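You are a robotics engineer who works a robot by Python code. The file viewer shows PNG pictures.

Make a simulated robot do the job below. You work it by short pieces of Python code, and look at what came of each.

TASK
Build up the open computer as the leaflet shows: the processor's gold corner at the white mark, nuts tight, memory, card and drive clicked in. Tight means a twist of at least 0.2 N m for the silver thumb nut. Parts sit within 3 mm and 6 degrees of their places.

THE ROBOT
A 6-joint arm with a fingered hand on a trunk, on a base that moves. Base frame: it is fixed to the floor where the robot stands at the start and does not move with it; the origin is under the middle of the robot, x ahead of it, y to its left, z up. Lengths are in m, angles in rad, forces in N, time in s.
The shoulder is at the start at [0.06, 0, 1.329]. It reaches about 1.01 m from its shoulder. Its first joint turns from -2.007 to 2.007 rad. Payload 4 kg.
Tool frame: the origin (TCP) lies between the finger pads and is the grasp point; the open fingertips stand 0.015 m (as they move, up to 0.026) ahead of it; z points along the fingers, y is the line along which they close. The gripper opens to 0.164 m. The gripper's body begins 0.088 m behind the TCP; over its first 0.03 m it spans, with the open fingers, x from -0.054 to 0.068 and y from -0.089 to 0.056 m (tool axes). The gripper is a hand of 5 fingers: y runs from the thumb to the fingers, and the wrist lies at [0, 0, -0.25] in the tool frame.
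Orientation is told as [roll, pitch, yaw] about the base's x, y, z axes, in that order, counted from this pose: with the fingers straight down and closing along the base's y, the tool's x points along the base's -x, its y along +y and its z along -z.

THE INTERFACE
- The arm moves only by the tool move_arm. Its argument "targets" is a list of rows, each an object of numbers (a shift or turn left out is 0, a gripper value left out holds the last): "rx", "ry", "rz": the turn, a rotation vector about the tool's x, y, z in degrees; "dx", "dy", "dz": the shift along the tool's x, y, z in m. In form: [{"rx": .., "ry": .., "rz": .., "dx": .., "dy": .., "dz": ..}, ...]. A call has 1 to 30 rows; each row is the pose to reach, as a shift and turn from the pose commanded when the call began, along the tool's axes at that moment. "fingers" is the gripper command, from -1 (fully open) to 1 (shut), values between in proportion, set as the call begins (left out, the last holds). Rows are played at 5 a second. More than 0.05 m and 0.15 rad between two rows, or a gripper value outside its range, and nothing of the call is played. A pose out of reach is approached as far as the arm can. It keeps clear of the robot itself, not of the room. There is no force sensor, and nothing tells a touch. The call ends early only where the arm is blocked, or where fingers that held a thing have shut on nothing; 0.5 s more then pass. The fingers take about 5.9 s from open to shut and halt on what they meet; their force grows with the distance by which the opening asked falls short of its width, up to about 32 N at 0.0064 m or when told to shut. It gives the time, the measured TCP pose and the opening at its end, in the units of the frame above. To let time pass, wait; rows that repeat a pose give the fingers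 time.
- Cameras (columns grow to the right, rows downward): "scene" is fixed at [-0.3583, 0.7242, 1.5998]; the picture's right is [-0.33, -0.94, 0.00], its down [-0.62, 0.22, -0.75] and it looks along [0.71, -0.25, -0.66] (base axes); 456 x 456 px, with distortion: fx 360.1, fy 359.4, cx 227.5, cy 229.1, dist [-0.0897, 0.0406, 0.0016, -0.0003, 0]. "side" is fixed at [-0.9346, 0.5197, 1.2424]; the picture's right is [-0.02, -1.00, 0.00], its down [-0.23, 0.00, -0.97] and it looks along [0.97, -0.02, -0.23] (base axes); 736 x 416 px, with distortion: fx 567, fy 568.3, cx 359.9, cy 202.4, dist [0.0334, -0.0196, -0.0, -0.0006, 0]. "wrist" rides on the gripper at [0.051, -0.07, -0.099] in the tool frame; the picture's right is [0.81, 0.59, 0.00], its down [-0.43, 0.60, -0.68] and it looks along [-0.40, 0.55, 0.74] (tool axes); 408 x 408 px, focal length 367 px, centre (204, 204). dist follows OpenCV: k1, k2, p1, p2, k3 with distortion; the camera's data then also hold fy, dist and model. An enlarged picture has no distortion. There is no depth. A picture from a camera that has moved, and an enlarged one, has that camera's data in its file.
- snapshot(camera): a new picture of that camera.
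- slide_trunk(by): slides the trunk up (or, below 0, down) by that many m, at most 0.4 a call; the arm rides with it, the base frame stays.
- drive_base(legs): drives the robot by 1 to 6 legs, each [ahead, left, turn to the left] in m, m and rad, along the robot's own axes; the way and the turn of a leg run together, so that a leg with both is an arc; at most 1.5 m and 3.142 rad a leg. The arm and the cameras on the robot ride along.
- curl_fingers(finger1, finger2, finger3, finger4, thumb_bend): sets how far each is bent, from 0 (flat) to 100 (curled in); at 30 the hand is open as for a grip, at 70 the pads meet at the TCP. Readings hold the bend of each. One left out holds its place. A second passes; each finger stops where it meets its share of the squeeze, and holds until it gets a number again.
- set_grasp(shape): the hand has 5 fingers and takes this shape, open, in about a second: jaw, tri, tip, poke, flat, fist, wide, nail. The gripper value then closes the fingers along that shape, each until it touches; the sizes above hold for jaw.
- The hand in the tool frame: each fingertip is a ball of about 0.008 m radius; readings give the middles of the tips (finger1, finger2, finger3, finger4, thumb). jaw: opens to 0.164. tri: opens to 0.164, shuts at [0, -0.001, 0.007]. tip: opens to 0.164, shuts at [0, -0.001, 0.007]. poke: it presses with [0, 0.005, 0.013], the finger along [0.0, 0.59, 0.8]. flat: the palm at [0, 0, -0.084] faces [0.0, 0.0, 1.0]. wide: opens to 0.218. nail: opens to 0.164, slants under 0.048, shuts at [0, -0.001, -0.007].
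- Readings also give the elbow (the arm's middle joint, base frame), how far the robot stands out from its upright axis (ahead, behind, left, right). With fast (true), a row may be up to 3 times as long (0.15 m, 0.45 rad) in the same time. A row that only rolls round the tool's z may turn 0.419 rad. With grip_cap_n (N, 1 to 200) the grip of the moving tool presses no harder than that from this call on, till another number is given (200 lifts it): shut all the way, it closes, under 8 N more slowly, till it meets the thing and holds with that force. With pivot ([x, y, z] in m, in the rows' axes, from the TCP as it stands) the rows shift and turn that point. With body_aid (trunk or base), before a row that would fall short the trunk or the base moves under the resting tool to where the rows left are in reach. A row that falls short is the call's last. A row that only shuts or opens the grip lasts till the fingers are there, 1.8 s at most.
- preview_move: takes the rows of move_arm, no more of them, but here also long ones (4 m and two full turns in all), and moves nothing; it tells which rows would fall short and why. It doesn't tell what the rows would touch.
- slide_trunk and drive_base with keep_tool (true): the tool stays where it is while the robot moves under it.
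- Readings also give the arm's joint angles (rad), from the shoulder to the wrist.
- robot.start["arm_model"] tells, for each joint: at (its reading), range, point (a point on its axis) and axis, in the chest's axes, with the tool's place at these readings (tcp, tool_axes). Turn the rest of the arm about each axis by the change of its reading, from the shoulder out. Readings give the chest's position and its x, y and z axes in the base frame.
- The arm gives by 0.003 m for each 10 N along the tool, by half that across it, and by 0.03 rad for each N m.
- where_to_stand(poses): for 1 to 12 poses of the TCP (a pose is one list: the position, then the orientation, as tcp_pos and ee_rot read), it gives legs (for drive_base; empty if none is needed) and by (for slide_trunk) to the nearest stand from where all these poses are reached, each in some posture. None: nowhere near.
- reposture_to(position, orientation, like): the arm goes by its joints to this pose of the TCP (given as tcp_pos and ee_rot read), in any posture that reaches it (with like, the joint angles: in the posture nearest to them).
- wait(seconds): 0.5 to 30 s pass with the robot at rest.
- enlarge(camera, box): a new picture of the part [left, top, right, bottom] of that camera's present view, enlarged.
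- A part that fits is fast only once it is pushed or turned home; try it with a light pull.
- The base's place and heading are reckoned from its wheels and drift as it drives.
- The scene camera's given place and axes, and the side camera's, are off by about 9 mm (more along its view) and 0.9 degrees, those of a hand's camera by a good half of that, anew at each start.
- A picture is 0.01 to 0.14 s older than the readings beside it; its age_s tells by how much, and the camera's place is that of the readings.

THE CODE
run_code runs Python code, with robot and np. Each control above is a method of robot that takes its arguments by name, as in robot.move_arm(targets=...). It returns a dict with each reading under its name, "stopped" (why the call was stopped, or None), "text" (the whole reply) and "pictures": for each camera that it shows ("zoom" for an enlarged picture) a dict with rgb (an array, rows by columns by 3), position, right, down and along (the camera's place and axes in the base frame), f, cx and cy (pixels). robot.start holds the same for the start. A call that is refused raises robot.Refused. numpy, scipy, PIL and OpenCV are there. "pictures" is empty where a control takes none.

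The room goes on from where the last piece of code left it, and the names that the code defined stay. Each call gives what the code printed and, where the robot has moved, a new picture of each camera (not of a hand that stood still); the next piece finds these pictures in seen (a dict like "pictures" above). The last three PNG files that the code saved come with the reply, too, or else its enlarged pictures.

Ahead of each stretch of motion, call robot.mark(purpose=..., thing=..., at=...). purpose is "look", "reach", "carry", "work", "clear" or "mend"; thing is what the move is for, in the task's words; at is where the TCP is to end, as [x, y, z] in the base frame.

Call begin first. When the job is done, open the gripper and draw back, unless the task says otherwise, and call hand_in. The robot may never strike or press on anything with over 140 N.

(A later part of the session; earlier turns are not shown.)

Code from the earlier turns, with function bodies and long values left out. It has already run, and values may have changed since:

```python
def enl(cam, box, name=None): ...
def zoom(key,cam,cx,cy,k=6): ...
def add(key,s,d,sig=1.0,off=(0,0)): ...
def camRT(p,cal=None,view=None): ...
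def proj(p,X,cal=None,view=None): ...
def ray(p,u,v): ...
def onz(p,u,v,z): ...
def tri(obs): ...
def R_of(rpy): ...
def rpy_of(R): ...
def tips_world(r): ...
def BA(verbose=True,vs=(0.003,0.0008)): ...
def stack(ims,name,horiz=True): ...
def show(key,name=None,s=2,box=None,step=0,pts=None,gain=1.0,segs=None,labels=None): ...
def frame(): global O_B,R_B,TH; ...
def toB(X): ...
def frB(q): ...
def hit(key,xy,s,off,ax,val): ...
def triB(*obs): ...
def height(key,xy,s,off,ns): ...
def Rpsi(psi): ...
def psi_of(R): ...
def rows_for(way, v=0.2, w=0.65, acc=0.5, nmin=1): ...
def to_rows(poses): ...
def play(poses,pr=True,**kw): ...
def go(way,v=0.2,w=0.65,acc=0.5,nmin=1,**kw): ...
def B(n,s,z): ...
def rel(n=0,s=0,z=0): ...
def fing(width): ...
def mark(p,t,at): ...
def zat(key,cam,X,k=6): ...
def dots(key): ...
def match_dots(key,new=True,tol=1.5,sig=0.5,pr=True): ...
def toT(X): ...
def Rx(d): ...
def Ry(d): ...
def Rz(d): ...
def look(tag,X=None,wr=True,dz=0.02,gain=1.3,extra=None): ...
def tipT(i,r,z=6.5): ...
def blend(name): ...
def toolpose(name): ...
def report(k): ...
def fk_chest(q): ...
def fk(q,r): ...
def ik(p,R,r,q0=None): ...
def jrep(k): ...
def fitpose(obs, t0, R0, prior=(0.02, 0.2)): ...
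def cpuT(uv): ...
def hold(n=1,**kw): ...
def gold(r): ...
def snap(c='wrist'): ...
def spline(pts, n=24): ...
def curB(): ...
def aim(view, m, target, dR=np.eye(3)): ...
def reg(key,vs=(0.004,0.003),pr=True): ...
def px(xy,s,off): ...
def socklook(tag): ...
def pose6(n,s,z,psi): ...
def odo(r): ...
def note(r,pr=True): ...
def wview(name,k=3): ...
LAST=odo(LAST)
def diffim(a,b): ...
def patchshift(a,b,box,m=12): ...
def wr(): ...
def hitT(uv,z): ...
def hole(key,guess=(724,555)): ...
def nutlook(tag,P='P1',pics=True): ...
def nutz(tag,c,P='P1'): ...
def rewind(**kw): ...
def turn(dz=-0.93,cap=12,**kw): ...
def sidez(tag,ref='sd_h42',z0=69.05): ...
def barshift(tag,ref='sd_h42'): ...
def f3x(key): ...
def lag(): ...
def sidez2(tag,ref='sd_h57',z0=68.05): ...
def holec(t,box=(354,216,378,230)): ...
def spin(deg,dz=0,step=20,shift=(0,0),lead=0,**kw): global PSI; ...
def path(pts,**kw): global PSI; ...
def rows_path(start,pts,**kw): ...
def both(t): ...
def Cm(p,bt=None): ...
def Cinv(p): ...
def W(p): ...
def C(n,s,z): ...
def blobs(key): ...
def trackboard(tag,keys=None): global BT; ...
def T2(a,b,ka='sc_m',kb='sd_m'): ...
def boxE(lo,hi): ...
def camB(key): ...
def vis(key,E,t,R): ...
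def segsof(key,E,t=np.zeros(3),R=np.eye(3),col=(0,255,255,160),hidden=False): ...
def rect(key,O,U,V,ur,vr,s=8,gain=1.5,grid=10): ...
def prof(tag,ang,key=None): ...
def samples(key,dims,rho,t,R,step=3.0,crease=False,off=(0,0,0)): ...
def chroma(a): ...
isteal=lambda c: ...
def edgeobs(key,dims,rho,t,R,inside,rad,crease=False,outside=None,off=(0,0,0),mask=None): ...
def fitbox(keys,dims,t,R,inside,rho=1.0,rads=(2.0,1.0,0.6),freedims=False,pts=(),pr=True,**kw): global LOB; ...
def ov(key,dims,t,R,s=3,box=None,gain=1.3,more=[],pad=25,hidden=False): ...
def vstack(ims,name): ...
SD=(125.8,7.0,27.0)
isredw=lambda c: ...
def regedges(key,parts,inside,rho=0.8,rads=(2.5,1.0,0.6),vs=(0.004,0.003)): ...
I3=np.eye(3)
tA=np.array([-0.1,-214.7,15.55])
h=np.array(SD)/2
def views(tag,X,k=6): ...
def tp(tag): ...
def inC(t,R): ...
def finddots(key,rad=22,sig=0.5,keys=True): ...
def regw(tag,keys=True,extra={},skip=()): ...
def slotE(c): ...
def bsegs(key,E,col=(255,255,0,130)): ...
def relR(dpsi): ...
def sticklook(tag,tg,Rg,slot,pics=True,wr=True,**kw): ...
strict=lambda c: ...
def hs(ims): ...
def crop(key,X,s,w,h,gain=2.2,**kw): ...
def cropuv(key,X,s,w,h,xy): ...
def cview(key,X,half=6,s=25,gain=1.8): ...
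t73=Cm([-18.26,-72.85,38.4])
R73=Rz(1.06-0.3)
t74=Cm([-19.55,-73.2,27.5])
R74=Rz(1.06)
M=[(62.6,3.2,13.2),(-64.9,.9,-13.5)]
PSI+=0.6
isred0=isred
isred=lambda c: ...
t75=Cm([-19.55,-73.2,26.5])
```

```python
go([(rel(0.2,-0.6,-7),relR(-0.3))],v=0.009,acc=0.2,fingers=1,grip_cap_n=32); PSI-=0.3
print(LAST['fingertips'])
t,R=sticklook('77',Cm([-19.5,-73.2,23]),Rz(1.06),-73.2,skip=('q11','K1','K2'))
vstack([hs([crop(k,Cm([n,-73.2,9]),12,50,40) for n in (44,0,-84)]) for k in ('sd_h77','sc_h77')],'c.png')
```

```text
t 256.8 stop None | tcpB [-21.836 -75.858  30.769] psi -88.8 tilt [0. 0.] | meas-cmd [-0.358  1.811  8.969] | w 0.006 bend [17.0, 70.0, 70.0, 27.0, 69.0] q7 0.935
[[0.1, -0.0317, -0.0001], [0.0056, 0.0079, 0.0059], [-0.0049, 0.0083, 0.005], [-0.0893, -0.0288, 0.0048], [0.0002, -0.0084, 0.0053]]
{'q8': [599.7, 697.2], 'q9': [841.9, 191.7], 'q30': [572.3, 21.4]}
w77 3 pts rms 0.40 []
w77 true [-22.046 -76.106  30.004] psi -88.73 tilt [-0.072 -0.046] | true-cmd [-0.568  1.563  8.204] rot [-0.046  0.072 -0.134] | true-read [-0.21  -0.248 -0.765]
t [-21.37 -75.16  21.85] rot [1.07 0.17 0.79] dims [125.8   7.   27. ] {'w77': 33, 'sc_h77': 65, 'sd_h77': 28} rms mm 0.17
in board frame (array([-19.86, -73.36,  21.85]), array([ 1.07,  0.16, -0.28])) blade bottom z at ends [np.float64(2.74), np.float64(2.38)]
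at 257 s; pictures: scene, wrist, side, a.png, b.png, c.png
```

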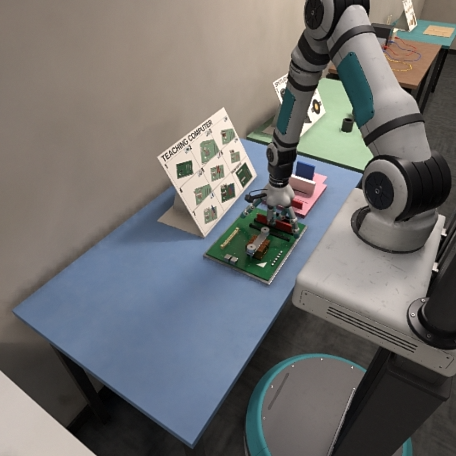

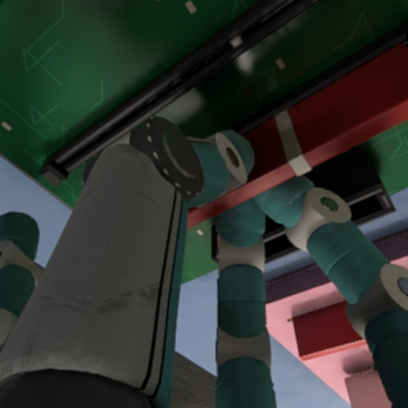

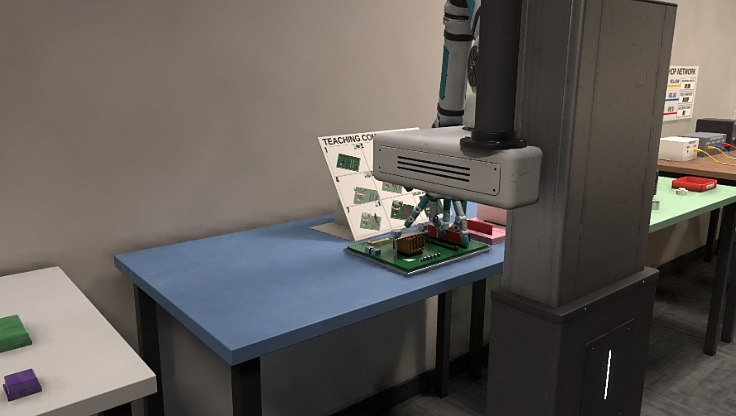

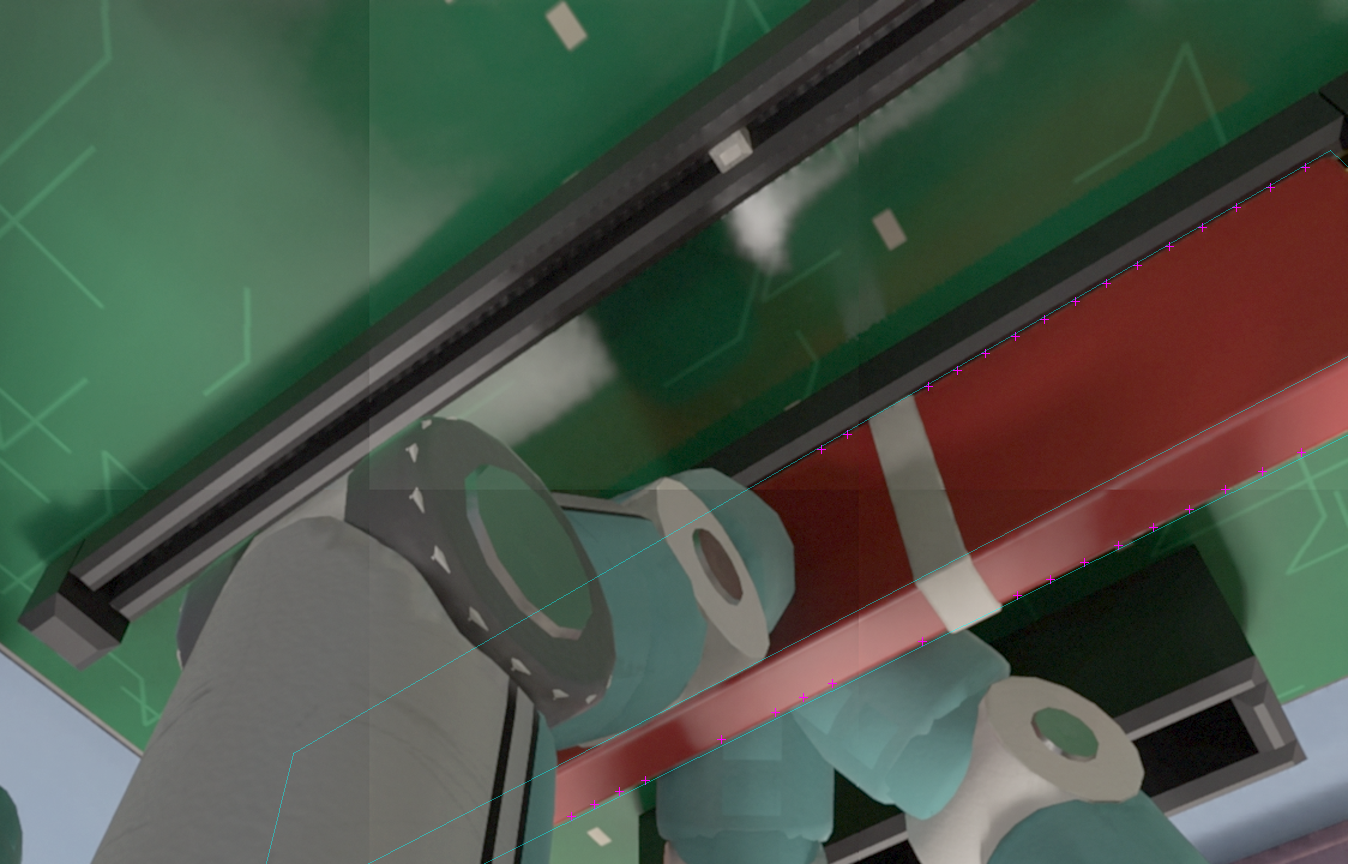

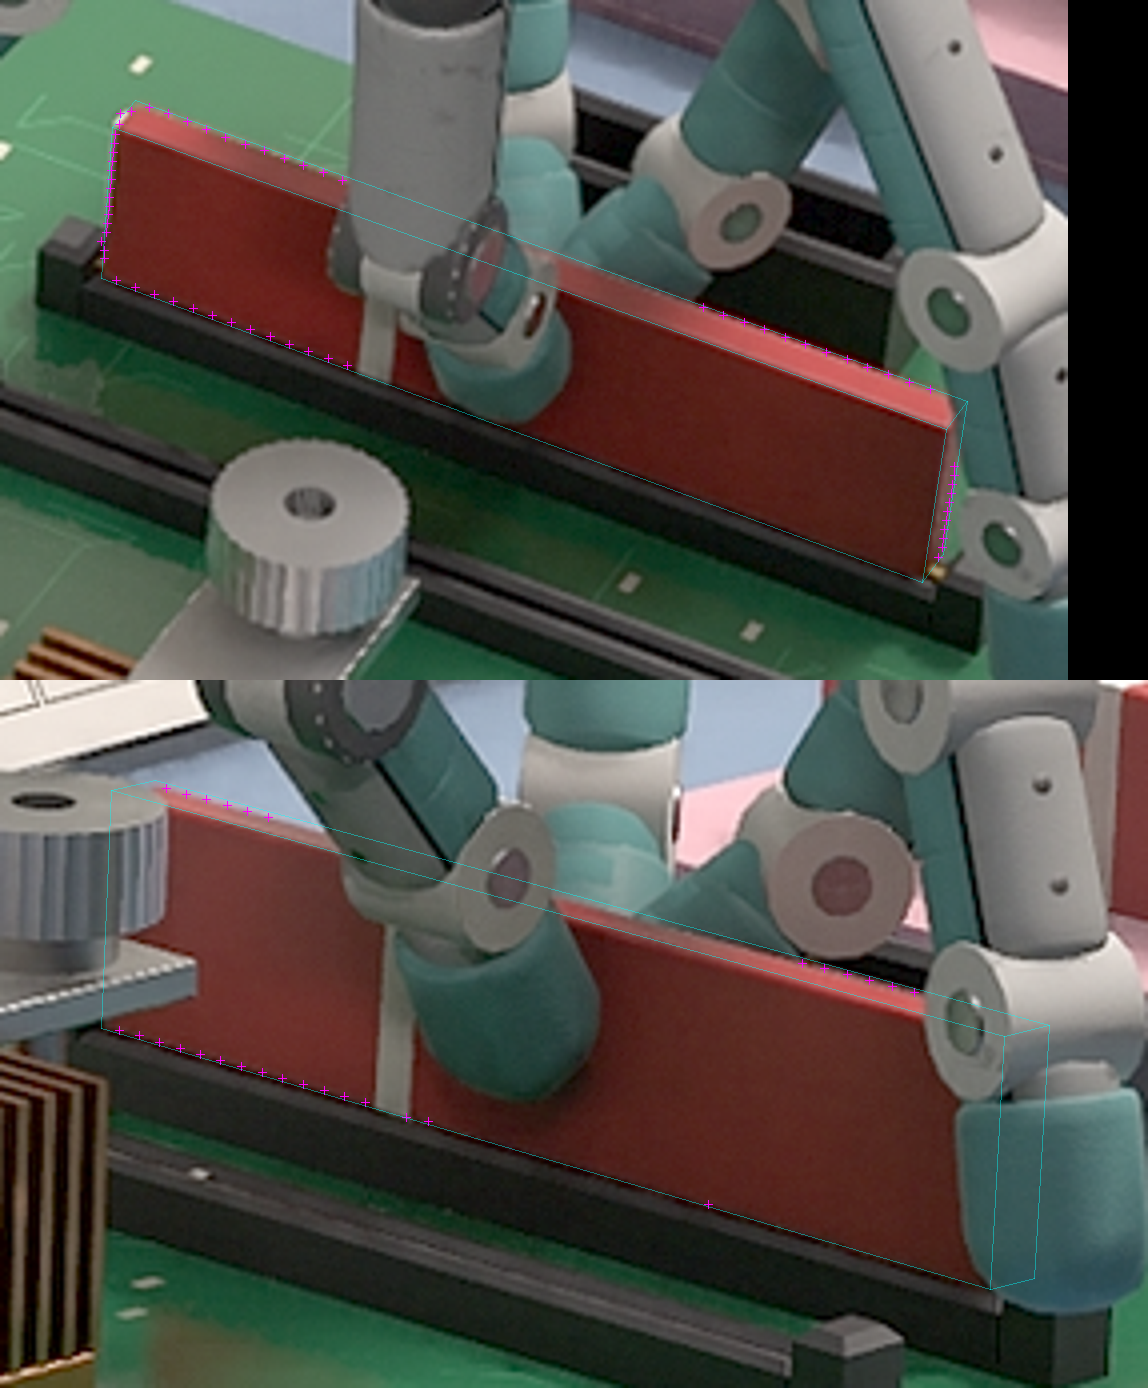

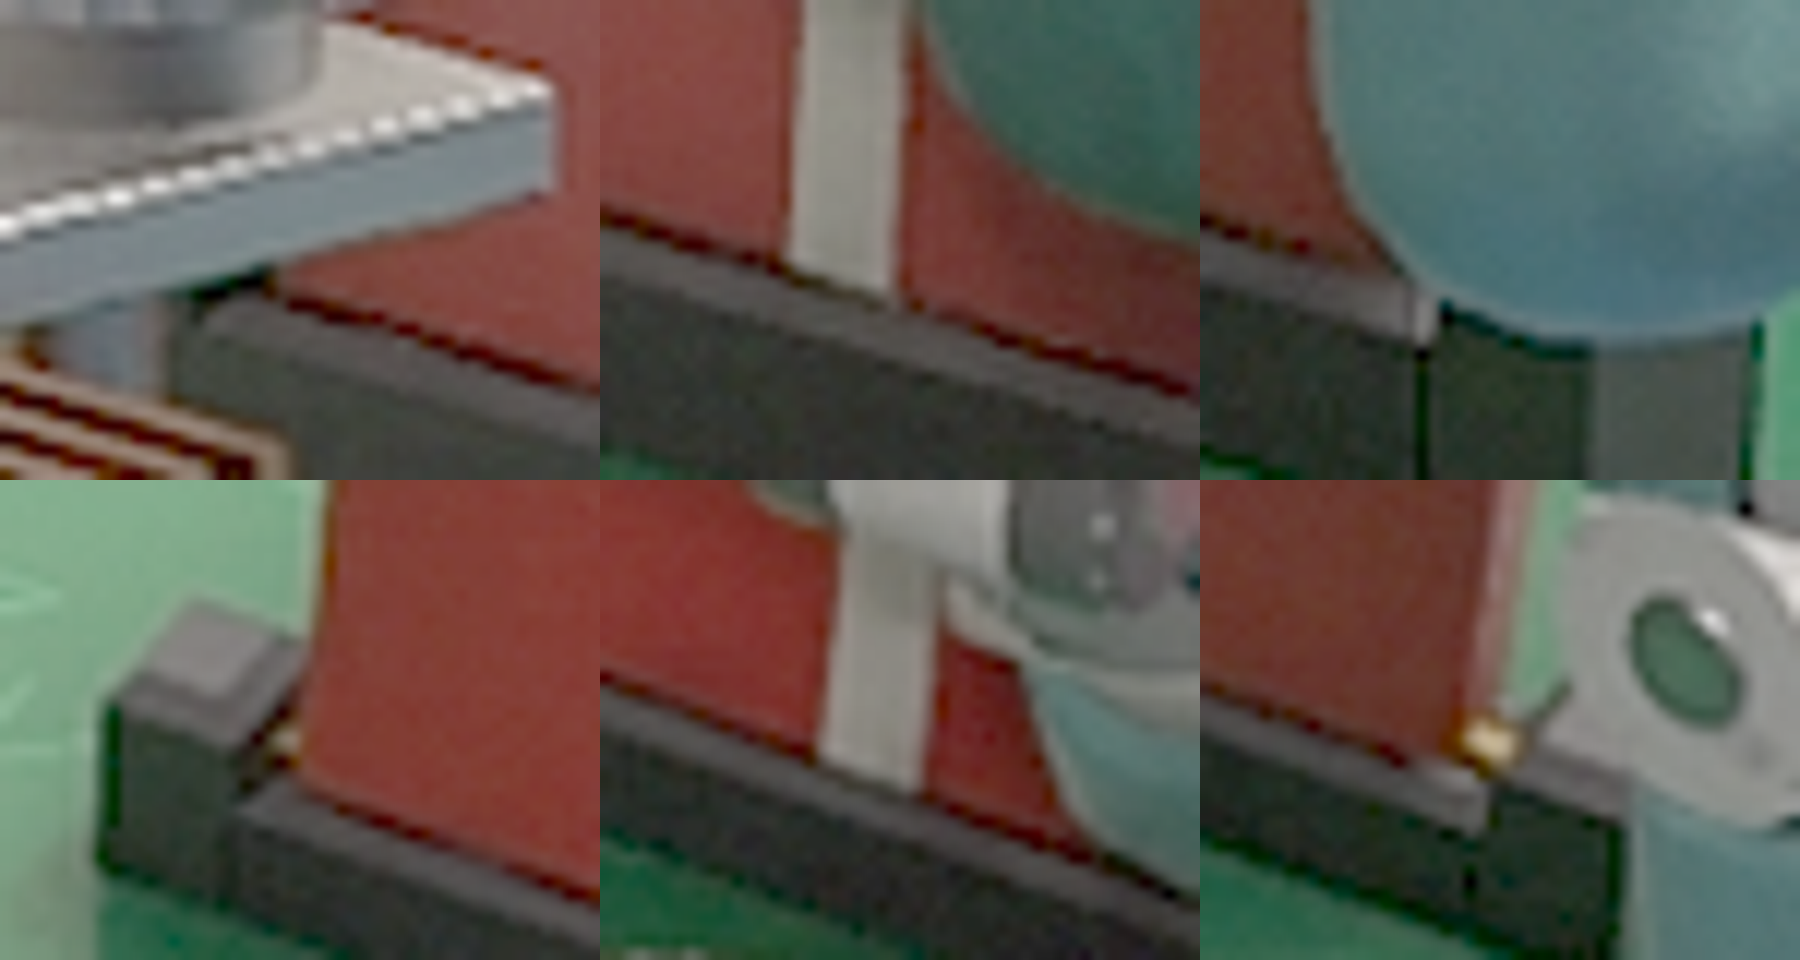

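```python
go([(rel(0.0,0.2,-3.2),None)],v=0.009,acc=0.2)
t,R=sticklook('78',t,R,-73.2,pics=False,skip=('q11','K1','K2'))
zt=tp('78')[0][2]; zc=curB()[2]
go([(rel(-0.3,1.1,zt-zc+0.8+2.0),None)],v=0.02,acc=0.3)
t,R=sticklook('79',t,R,-73.2,skip=('q11','K1','K2'))
vstack([hs([crop(k,Cm([n,-73.2,9]),12,50,40) for n in (44,0,-84)]) for k in ('sd_h77','sd_h78','sd_h79')],'c.png')
```

```text
t 257.5 stop None | tcpB [-20.9   -76.609  30.069] psi -88.8 tilt [0.057 0.001] | meas-cmd [ 0.578  0.86  11.469] | w 0.0061 bend [17.0, 70.0, 70.0, 27.0, 69.0] q7 0.932
{'q8': [598.1, 699.6], 'q9': [841.3, 193.2], 'q30': [571.0, 22.3]}
w78 3 pts rms 0.38 []
w78 true [-21.957 -76.236  29.452] psi -88.67 tilt [ 0.004 -0.057] | true-cmd [-0.479  1.233 10.852] rot [-0.057 -0.004 -0.071] | true-read [-1.057  0.373 -0.616]
t [-21.37 -75.42  21.81] rot [1.87 0.13 0.83] dims [125.8   7.   27. ] {'w78': 32, 'sc_h78': 65, 'sd_h78': 28} rms mm 0.18
in board frame (array([-19.86, -73.62,  21.81]), array([ 1.87,  0.12, -0.24])) blade bottom z at ends [np.float64(2.66), np.float64(2.39)]
t 258.6 stop None | tcpB [-21.366 -74.953  31.969] psi -88.7 tilt [-0.117  0.112] | meas-cmd [ 0.411  1.416 -0.284] | w 0.0056 bend [17.0, 69.0, 70.0, 27.0, 69.0] q7 0.942
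{'q8': [602.4, 693.5], 'q9': [844.7, 191.5], 'q18': [27.9, 376.0], 'q30': [577.8, 22.1]}
w79 4 pts rms 0.60 []
w79 true [-22.162 -75.487  31.31 ] psi -88.71 tilt [-0.173  0.086] | true-cmd [-0.384  0.882 -0.942] rot [ 0.086  0.173 -0.105] | true-read [-0.795 -0.534 -0.659]
t [-21.34 -75.09  21.85] rot [0.71 0.14 0.77] dims [125.8   7.   27. ] {'w79': 35, 'sc_h79': 67, 'sd_h79': 25} rms mm 0.17
in board frame (array([-19.83, -73.29,  21.85]), array([ 0.71,  0.14, -0.3 ])) blade bottom z at ends [np.float64(2.71), np.float64(2.39)]
at 259 s; pictures: scene, wrist, side, a.png, b.png, c.png
```

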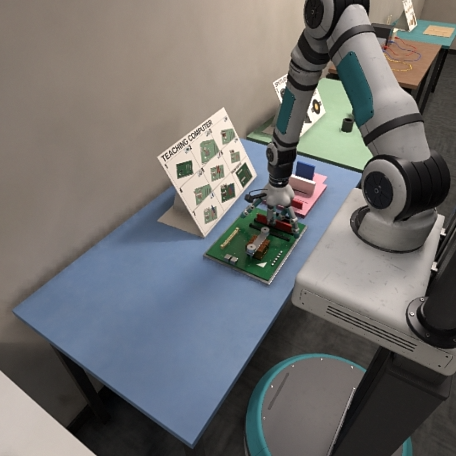

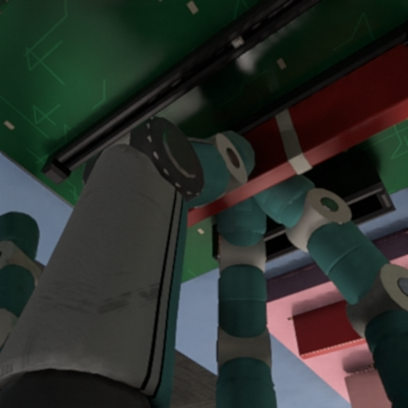

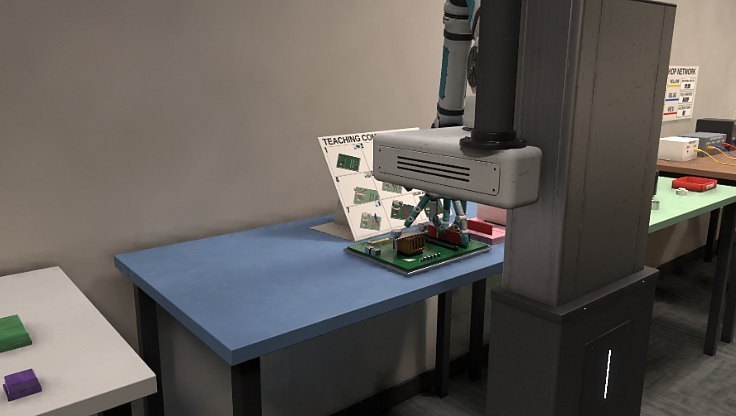

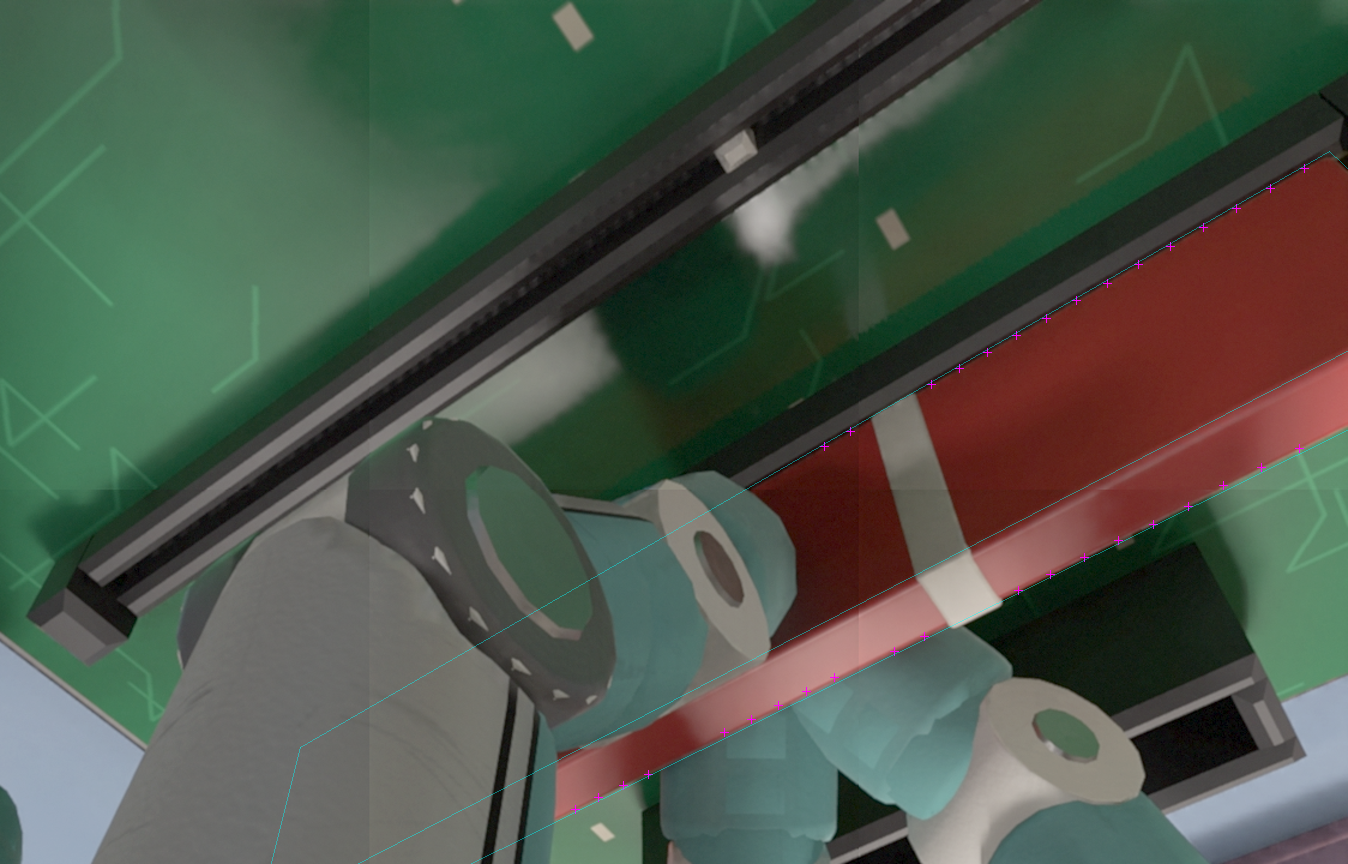

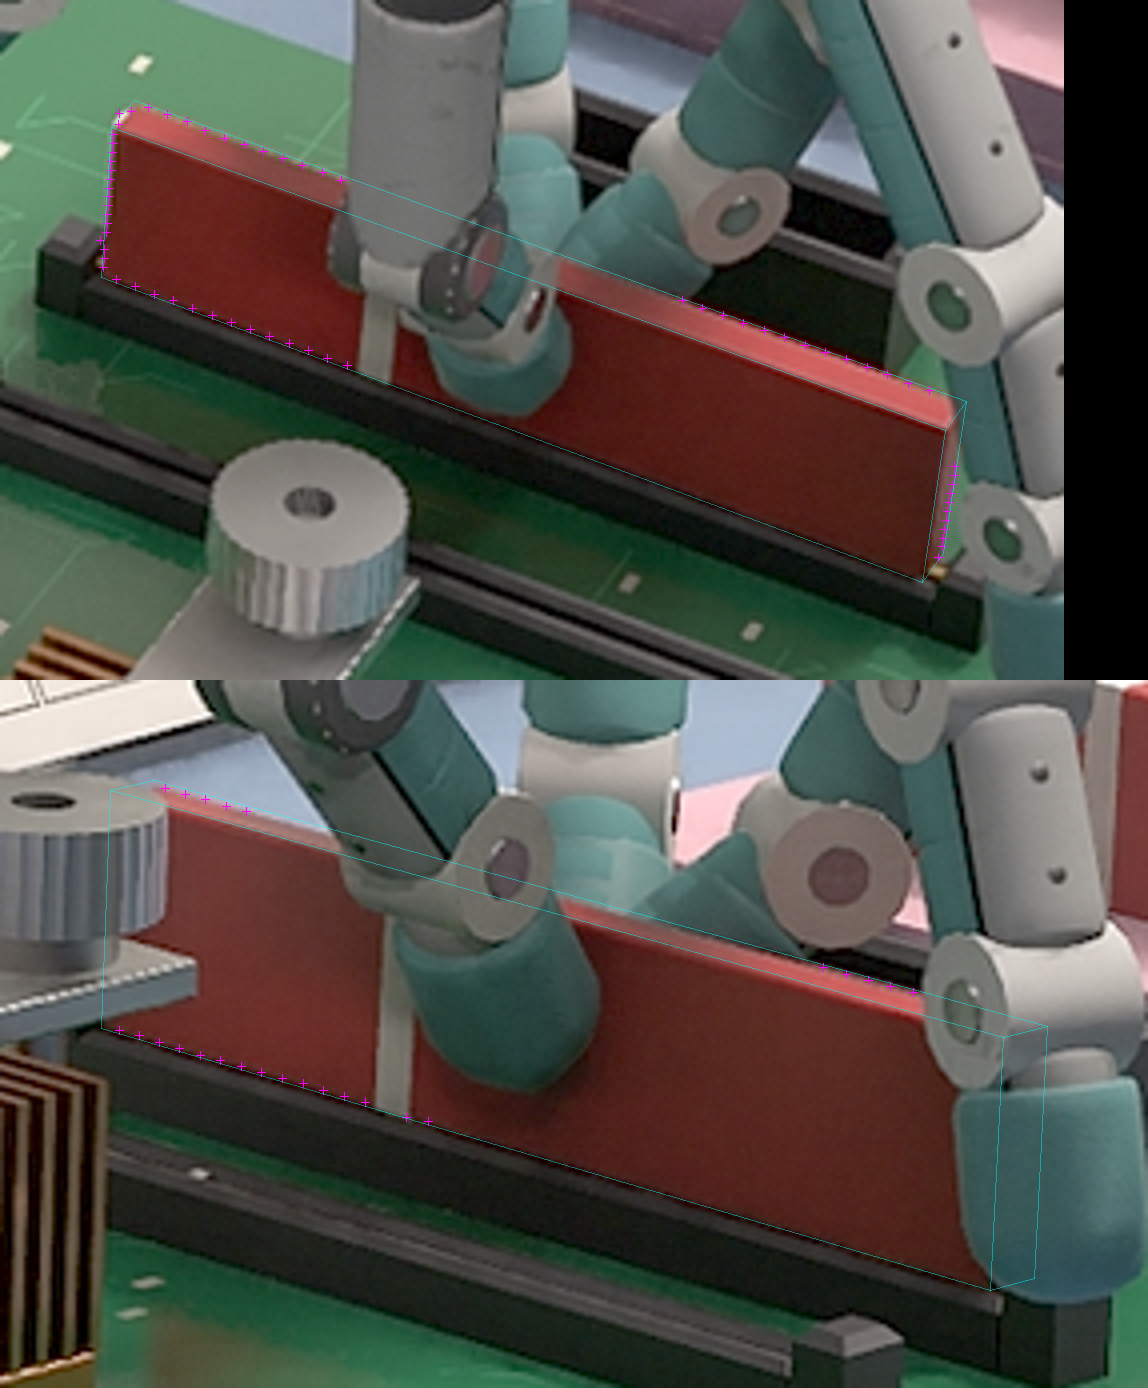

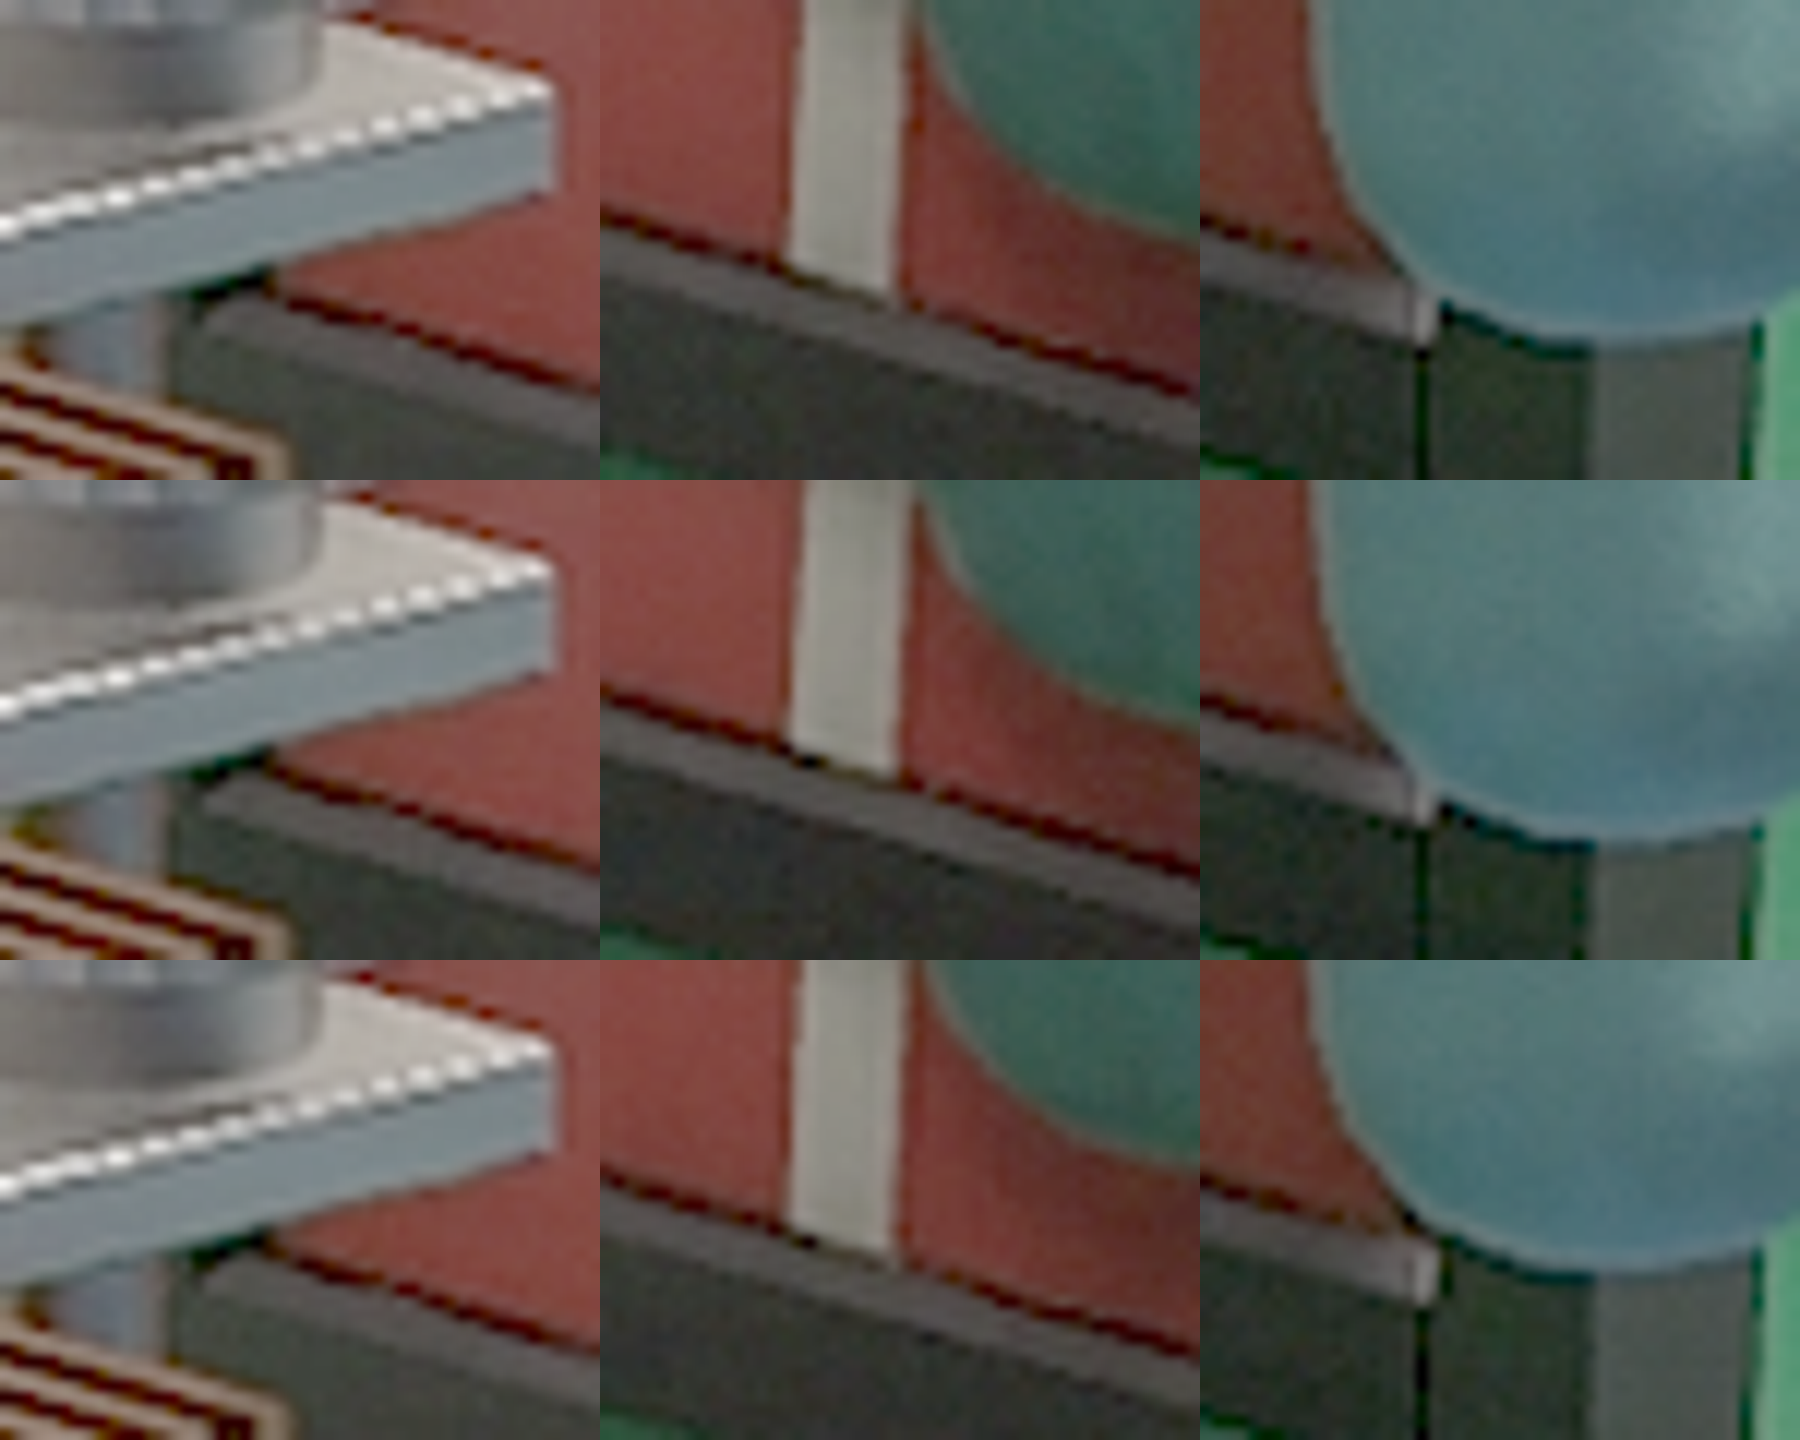

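```python
tS2,RS2=t.copy(),R.copy()
mark('clear','memory',rel(0,0,50))
hold(1,fingers=fing(0.018))
mark('reach','memory',B(-0.1,-214.7,28.5))
c0=curB(); print(c0)
path([(c0[0],c0[1],92,c0[3]+8),(-0.1,-213.9,92,84),(-0.1,-213.9,52,90)],v=0.09,w=0.72,acc=0.4)
print(LAST['fingertips'])
views('80',(0,-215,25))
regedges('w80',[(SD,tA,I3),(SD,tS2,RS2)],isredw)
show('w80','a.png',0.9,segs=segsof('w80',boxE(-h,h),tA)+segsof('w80',boxE(-h,h),tS2,RS2),gain=1.3)
t,R=fitbox(['sc_h80','sd_h80'],SD,tA,I3,isred0,rho=0.8)
stack([show('sc_h80',None,2,gain=1.3),show('sd_h80',None,2,[0,0,550,416],gain=1.3)],'b.png')
```

```text
t 260.7 stop None | tcpB [-23.242 -76.013  32.969] psi -88.7 tilt [-0.06   0.113] | meas-cmd [-1.464  0.357  0.716] | w 0.0177 bend [0.0, 66.0, 66.0, 0.0, 65.0] q7 0.941
[-21.778 -76.369  32.252 -88.6  ]
t 266.4 stop None | tcpB [   0.489 -214.398   52.269] psi 90.1 tilt [-0.115  0.114] | meas-cmd [ 0.589 -0.498  0.269] | w 0.0177 bend [0.0, 66.0, 66.0, 0.0, 65.0] q7 -2.372
[[0.1121, -0.0359, -0.0112], [0.0096, 0.0118, 0.0066], [-0.0107, 0.0133, 0.0067], [-0.1127, -0.0373, -0.0106], [0.0, -0.017, 0.0062]]
108 edge pts rms px 0.55
w80 true [   0.02  -213.731   52.288] psi 90.01 tilt [-0.134 -0.06 ] | true-cmd [0.12  0.169 0.288] rot [-0.06   0.134  0.007] | true-read [-0.469  0.667  0.019]
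t [  -0.21 -214.51   15.64] rot [-0.82  0.14 -0.22] dims [125.8   7.   27. ] {'sc_h80': 101, 'sd_h80': 115} rms mm 0.15
at 266 s; pictures: scene, wrist, side, a.png
```

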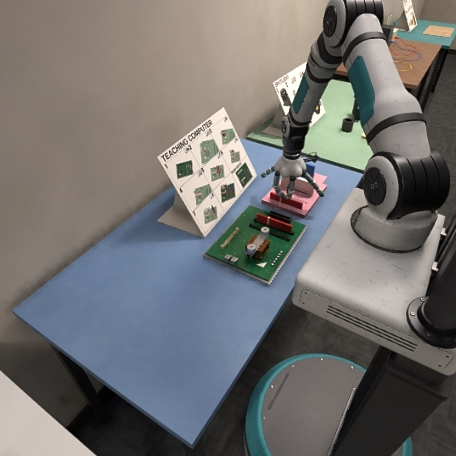

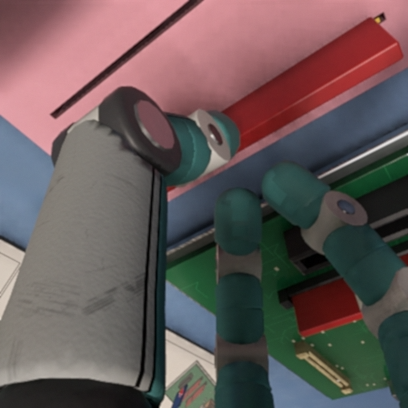

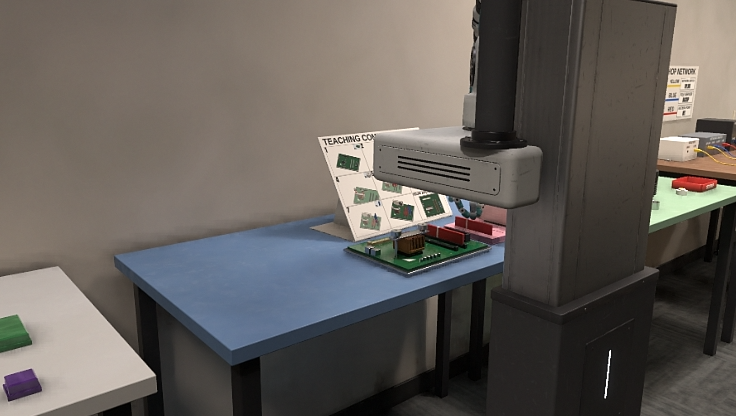

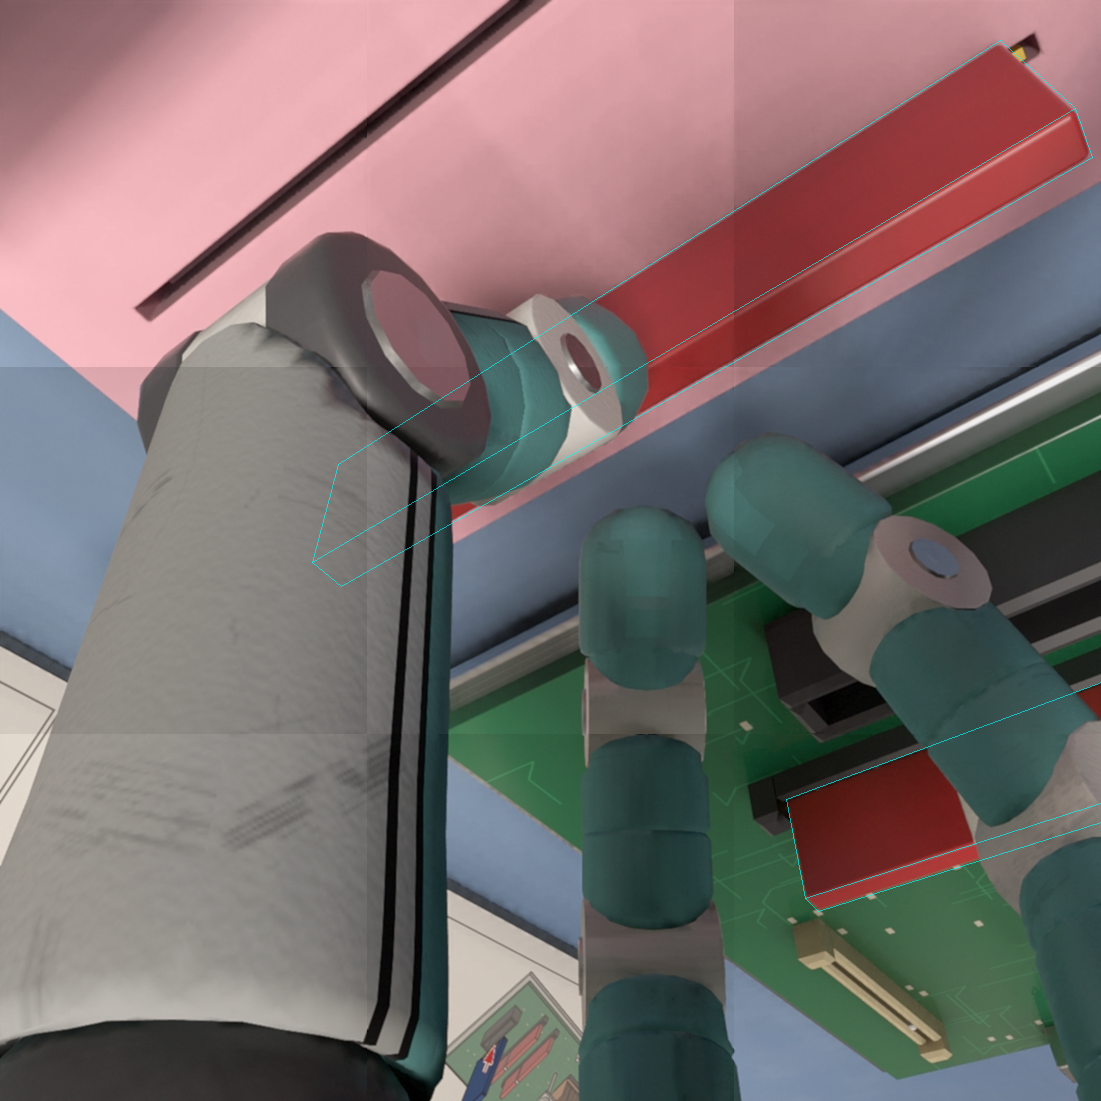

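```python
go([(rel(-0.4,-0.4,-23.6),None)],v=0.045,acc=0.3)
hold(1,fingers=1,grip_cap_n=25)
print(LAST['fingertips'])
views('81',(0,-215,25))
t,R=fitbox(['sc_h81','sd_h81'],SD,tA+[0,0,.7],I3,isred0,rho=0.8)
if 0.003<LAST['grip_width']<0.009 and np.linalg.norm(t-tA)<2.5:
    g=Cm([-19.8,-40.1,0]); print(g)
    mark('carry','memory',B(g[0],g[1],34))
    c0=curB()
    path([(c0[0],c0[1],86,90),(g[0]-0.2,g[1]-0.2,92,90.9),(g[0]-0.2,g[1]-0.2,49,90.9)],v=0.1,acc=0.6)
    views('82',(g[0],g[1],25)); regw('82',keys=False)
    t,R=fitbox(['w82','sc_h82','sd_h82'],SD,tp('82')[0]+[0.2,-0.4,-12.3],Rz(0.9),isred,rho=0.8,outside=lambda c:not isred(c) and not isteal(c))
    print(inC(t,R),[Cinv(t+R@[x,0,-19.1]).round(2) for x in (-65,65)],LAST['fingertips'])
    ov('w82',SD,t,R,0.9,[0,0,1224,1224],more=bsegs('w82',slotE(-40.15))).save('a.png')
    vstack([ov(k+'82',SD,t,R,4,gain=1.6,pad=45) for k in ('sc_h','sd_h')],'b.png')
```

```text
t 267.6 stop None | tcpB [  -0.09  -215.6     27.469] psi 89.8 tilt [0.    0.057] | meas-cmd [ 0.41  -1.3   -0.931] | w 0.0177 bend [0.0, 66.0, 66.0, 0.0, 65.0] q7 -2.374
t 269.1 stop None | tcpB [  -0.184 -215.397   27.469] psi 89.8 tilt [0.    0.057] | meas-cmd [ 0.316 -1.097 -0.931] | w 0.0062 bend [13.0, 70.0, 70.0, 15.0, 68.0] q7 -2.374
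[[0.1033, -0.034, -0.0031], [0.0055, 0.0084, 0.0055], [-0.0061, 0.0084, 0.0049], [-0.1022, -0.0344, -0.0031], [-0.0008, -0.0089, 0.0051]]
t [  -0.09 -215.79   15.59] rot [ 0.96  0.   -0.16] dims [125.8   7.   27. ] {'sc_h81': 76, 'sd_h81': 80} rms mm 0.24
[-21.931 -41.906   0.   ]
t 272.7 stop None | tcpB [-22.839 -42.748  49.169] psi 90.7 tilt [-0.057 -0.001] | meas-cmd [-0.708 -0.643  0.169] | w 0.0062 bend [27.0, 70.0, 70.0, 27.0, 68.0] q7 -2.126
{'q5': [106.8, 268.7], 'q6': [206.0, 116.1], 'q7': [263.7, 122.1], 'q14': [551.3, 757.1], 'q17': [806.5, 736.0], 'q19': [1159.4, 437.6], 'q23': [843.0, 884.0], 'q25': [808.1, 968.7], 'q26': [869.0, 913.6], 'q28': [296.8, 264.6], 'q33': [846.8, 736.9], 'q34': [840.7, 940.8]}
w82 12 pts rms 0.47 []
w82 true [-22.698 -41.903  48.298] psi 90.61 tilt [-0.022  0.17 ] | true-cmd [-0.567  0.203 -0.702] rot [ 0.17   0.023 -0.288] | true-read [ 0.141  0.845 -0.871]
t [-21.8  -43.14  37.92] rot [0.35 0.53 0.6 ] dims [125.8   7.   27. ] {'w82': 37, 'sc_h82': 71, 'sd_h82': 49} rms mm 0.12
(array([-19.69, -41.34,  37.92]), array([ 0.35,  0.53, -0.47])) [array([-84.86, -40.69,  19.42]), array([ 45.13, -41.74,  18.22])] [[0.0891, -0.0291, 0.0046], [0.0055, 0.0084, 0.0055], [-0.0061, 0.0084, 0.0049], [-0.0893, -0.0283, 0.0047], [-0.0008, -0.0089, 0.0051]]
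at 273 s; pictures: scene, wrist, side, a.png, b.png
```

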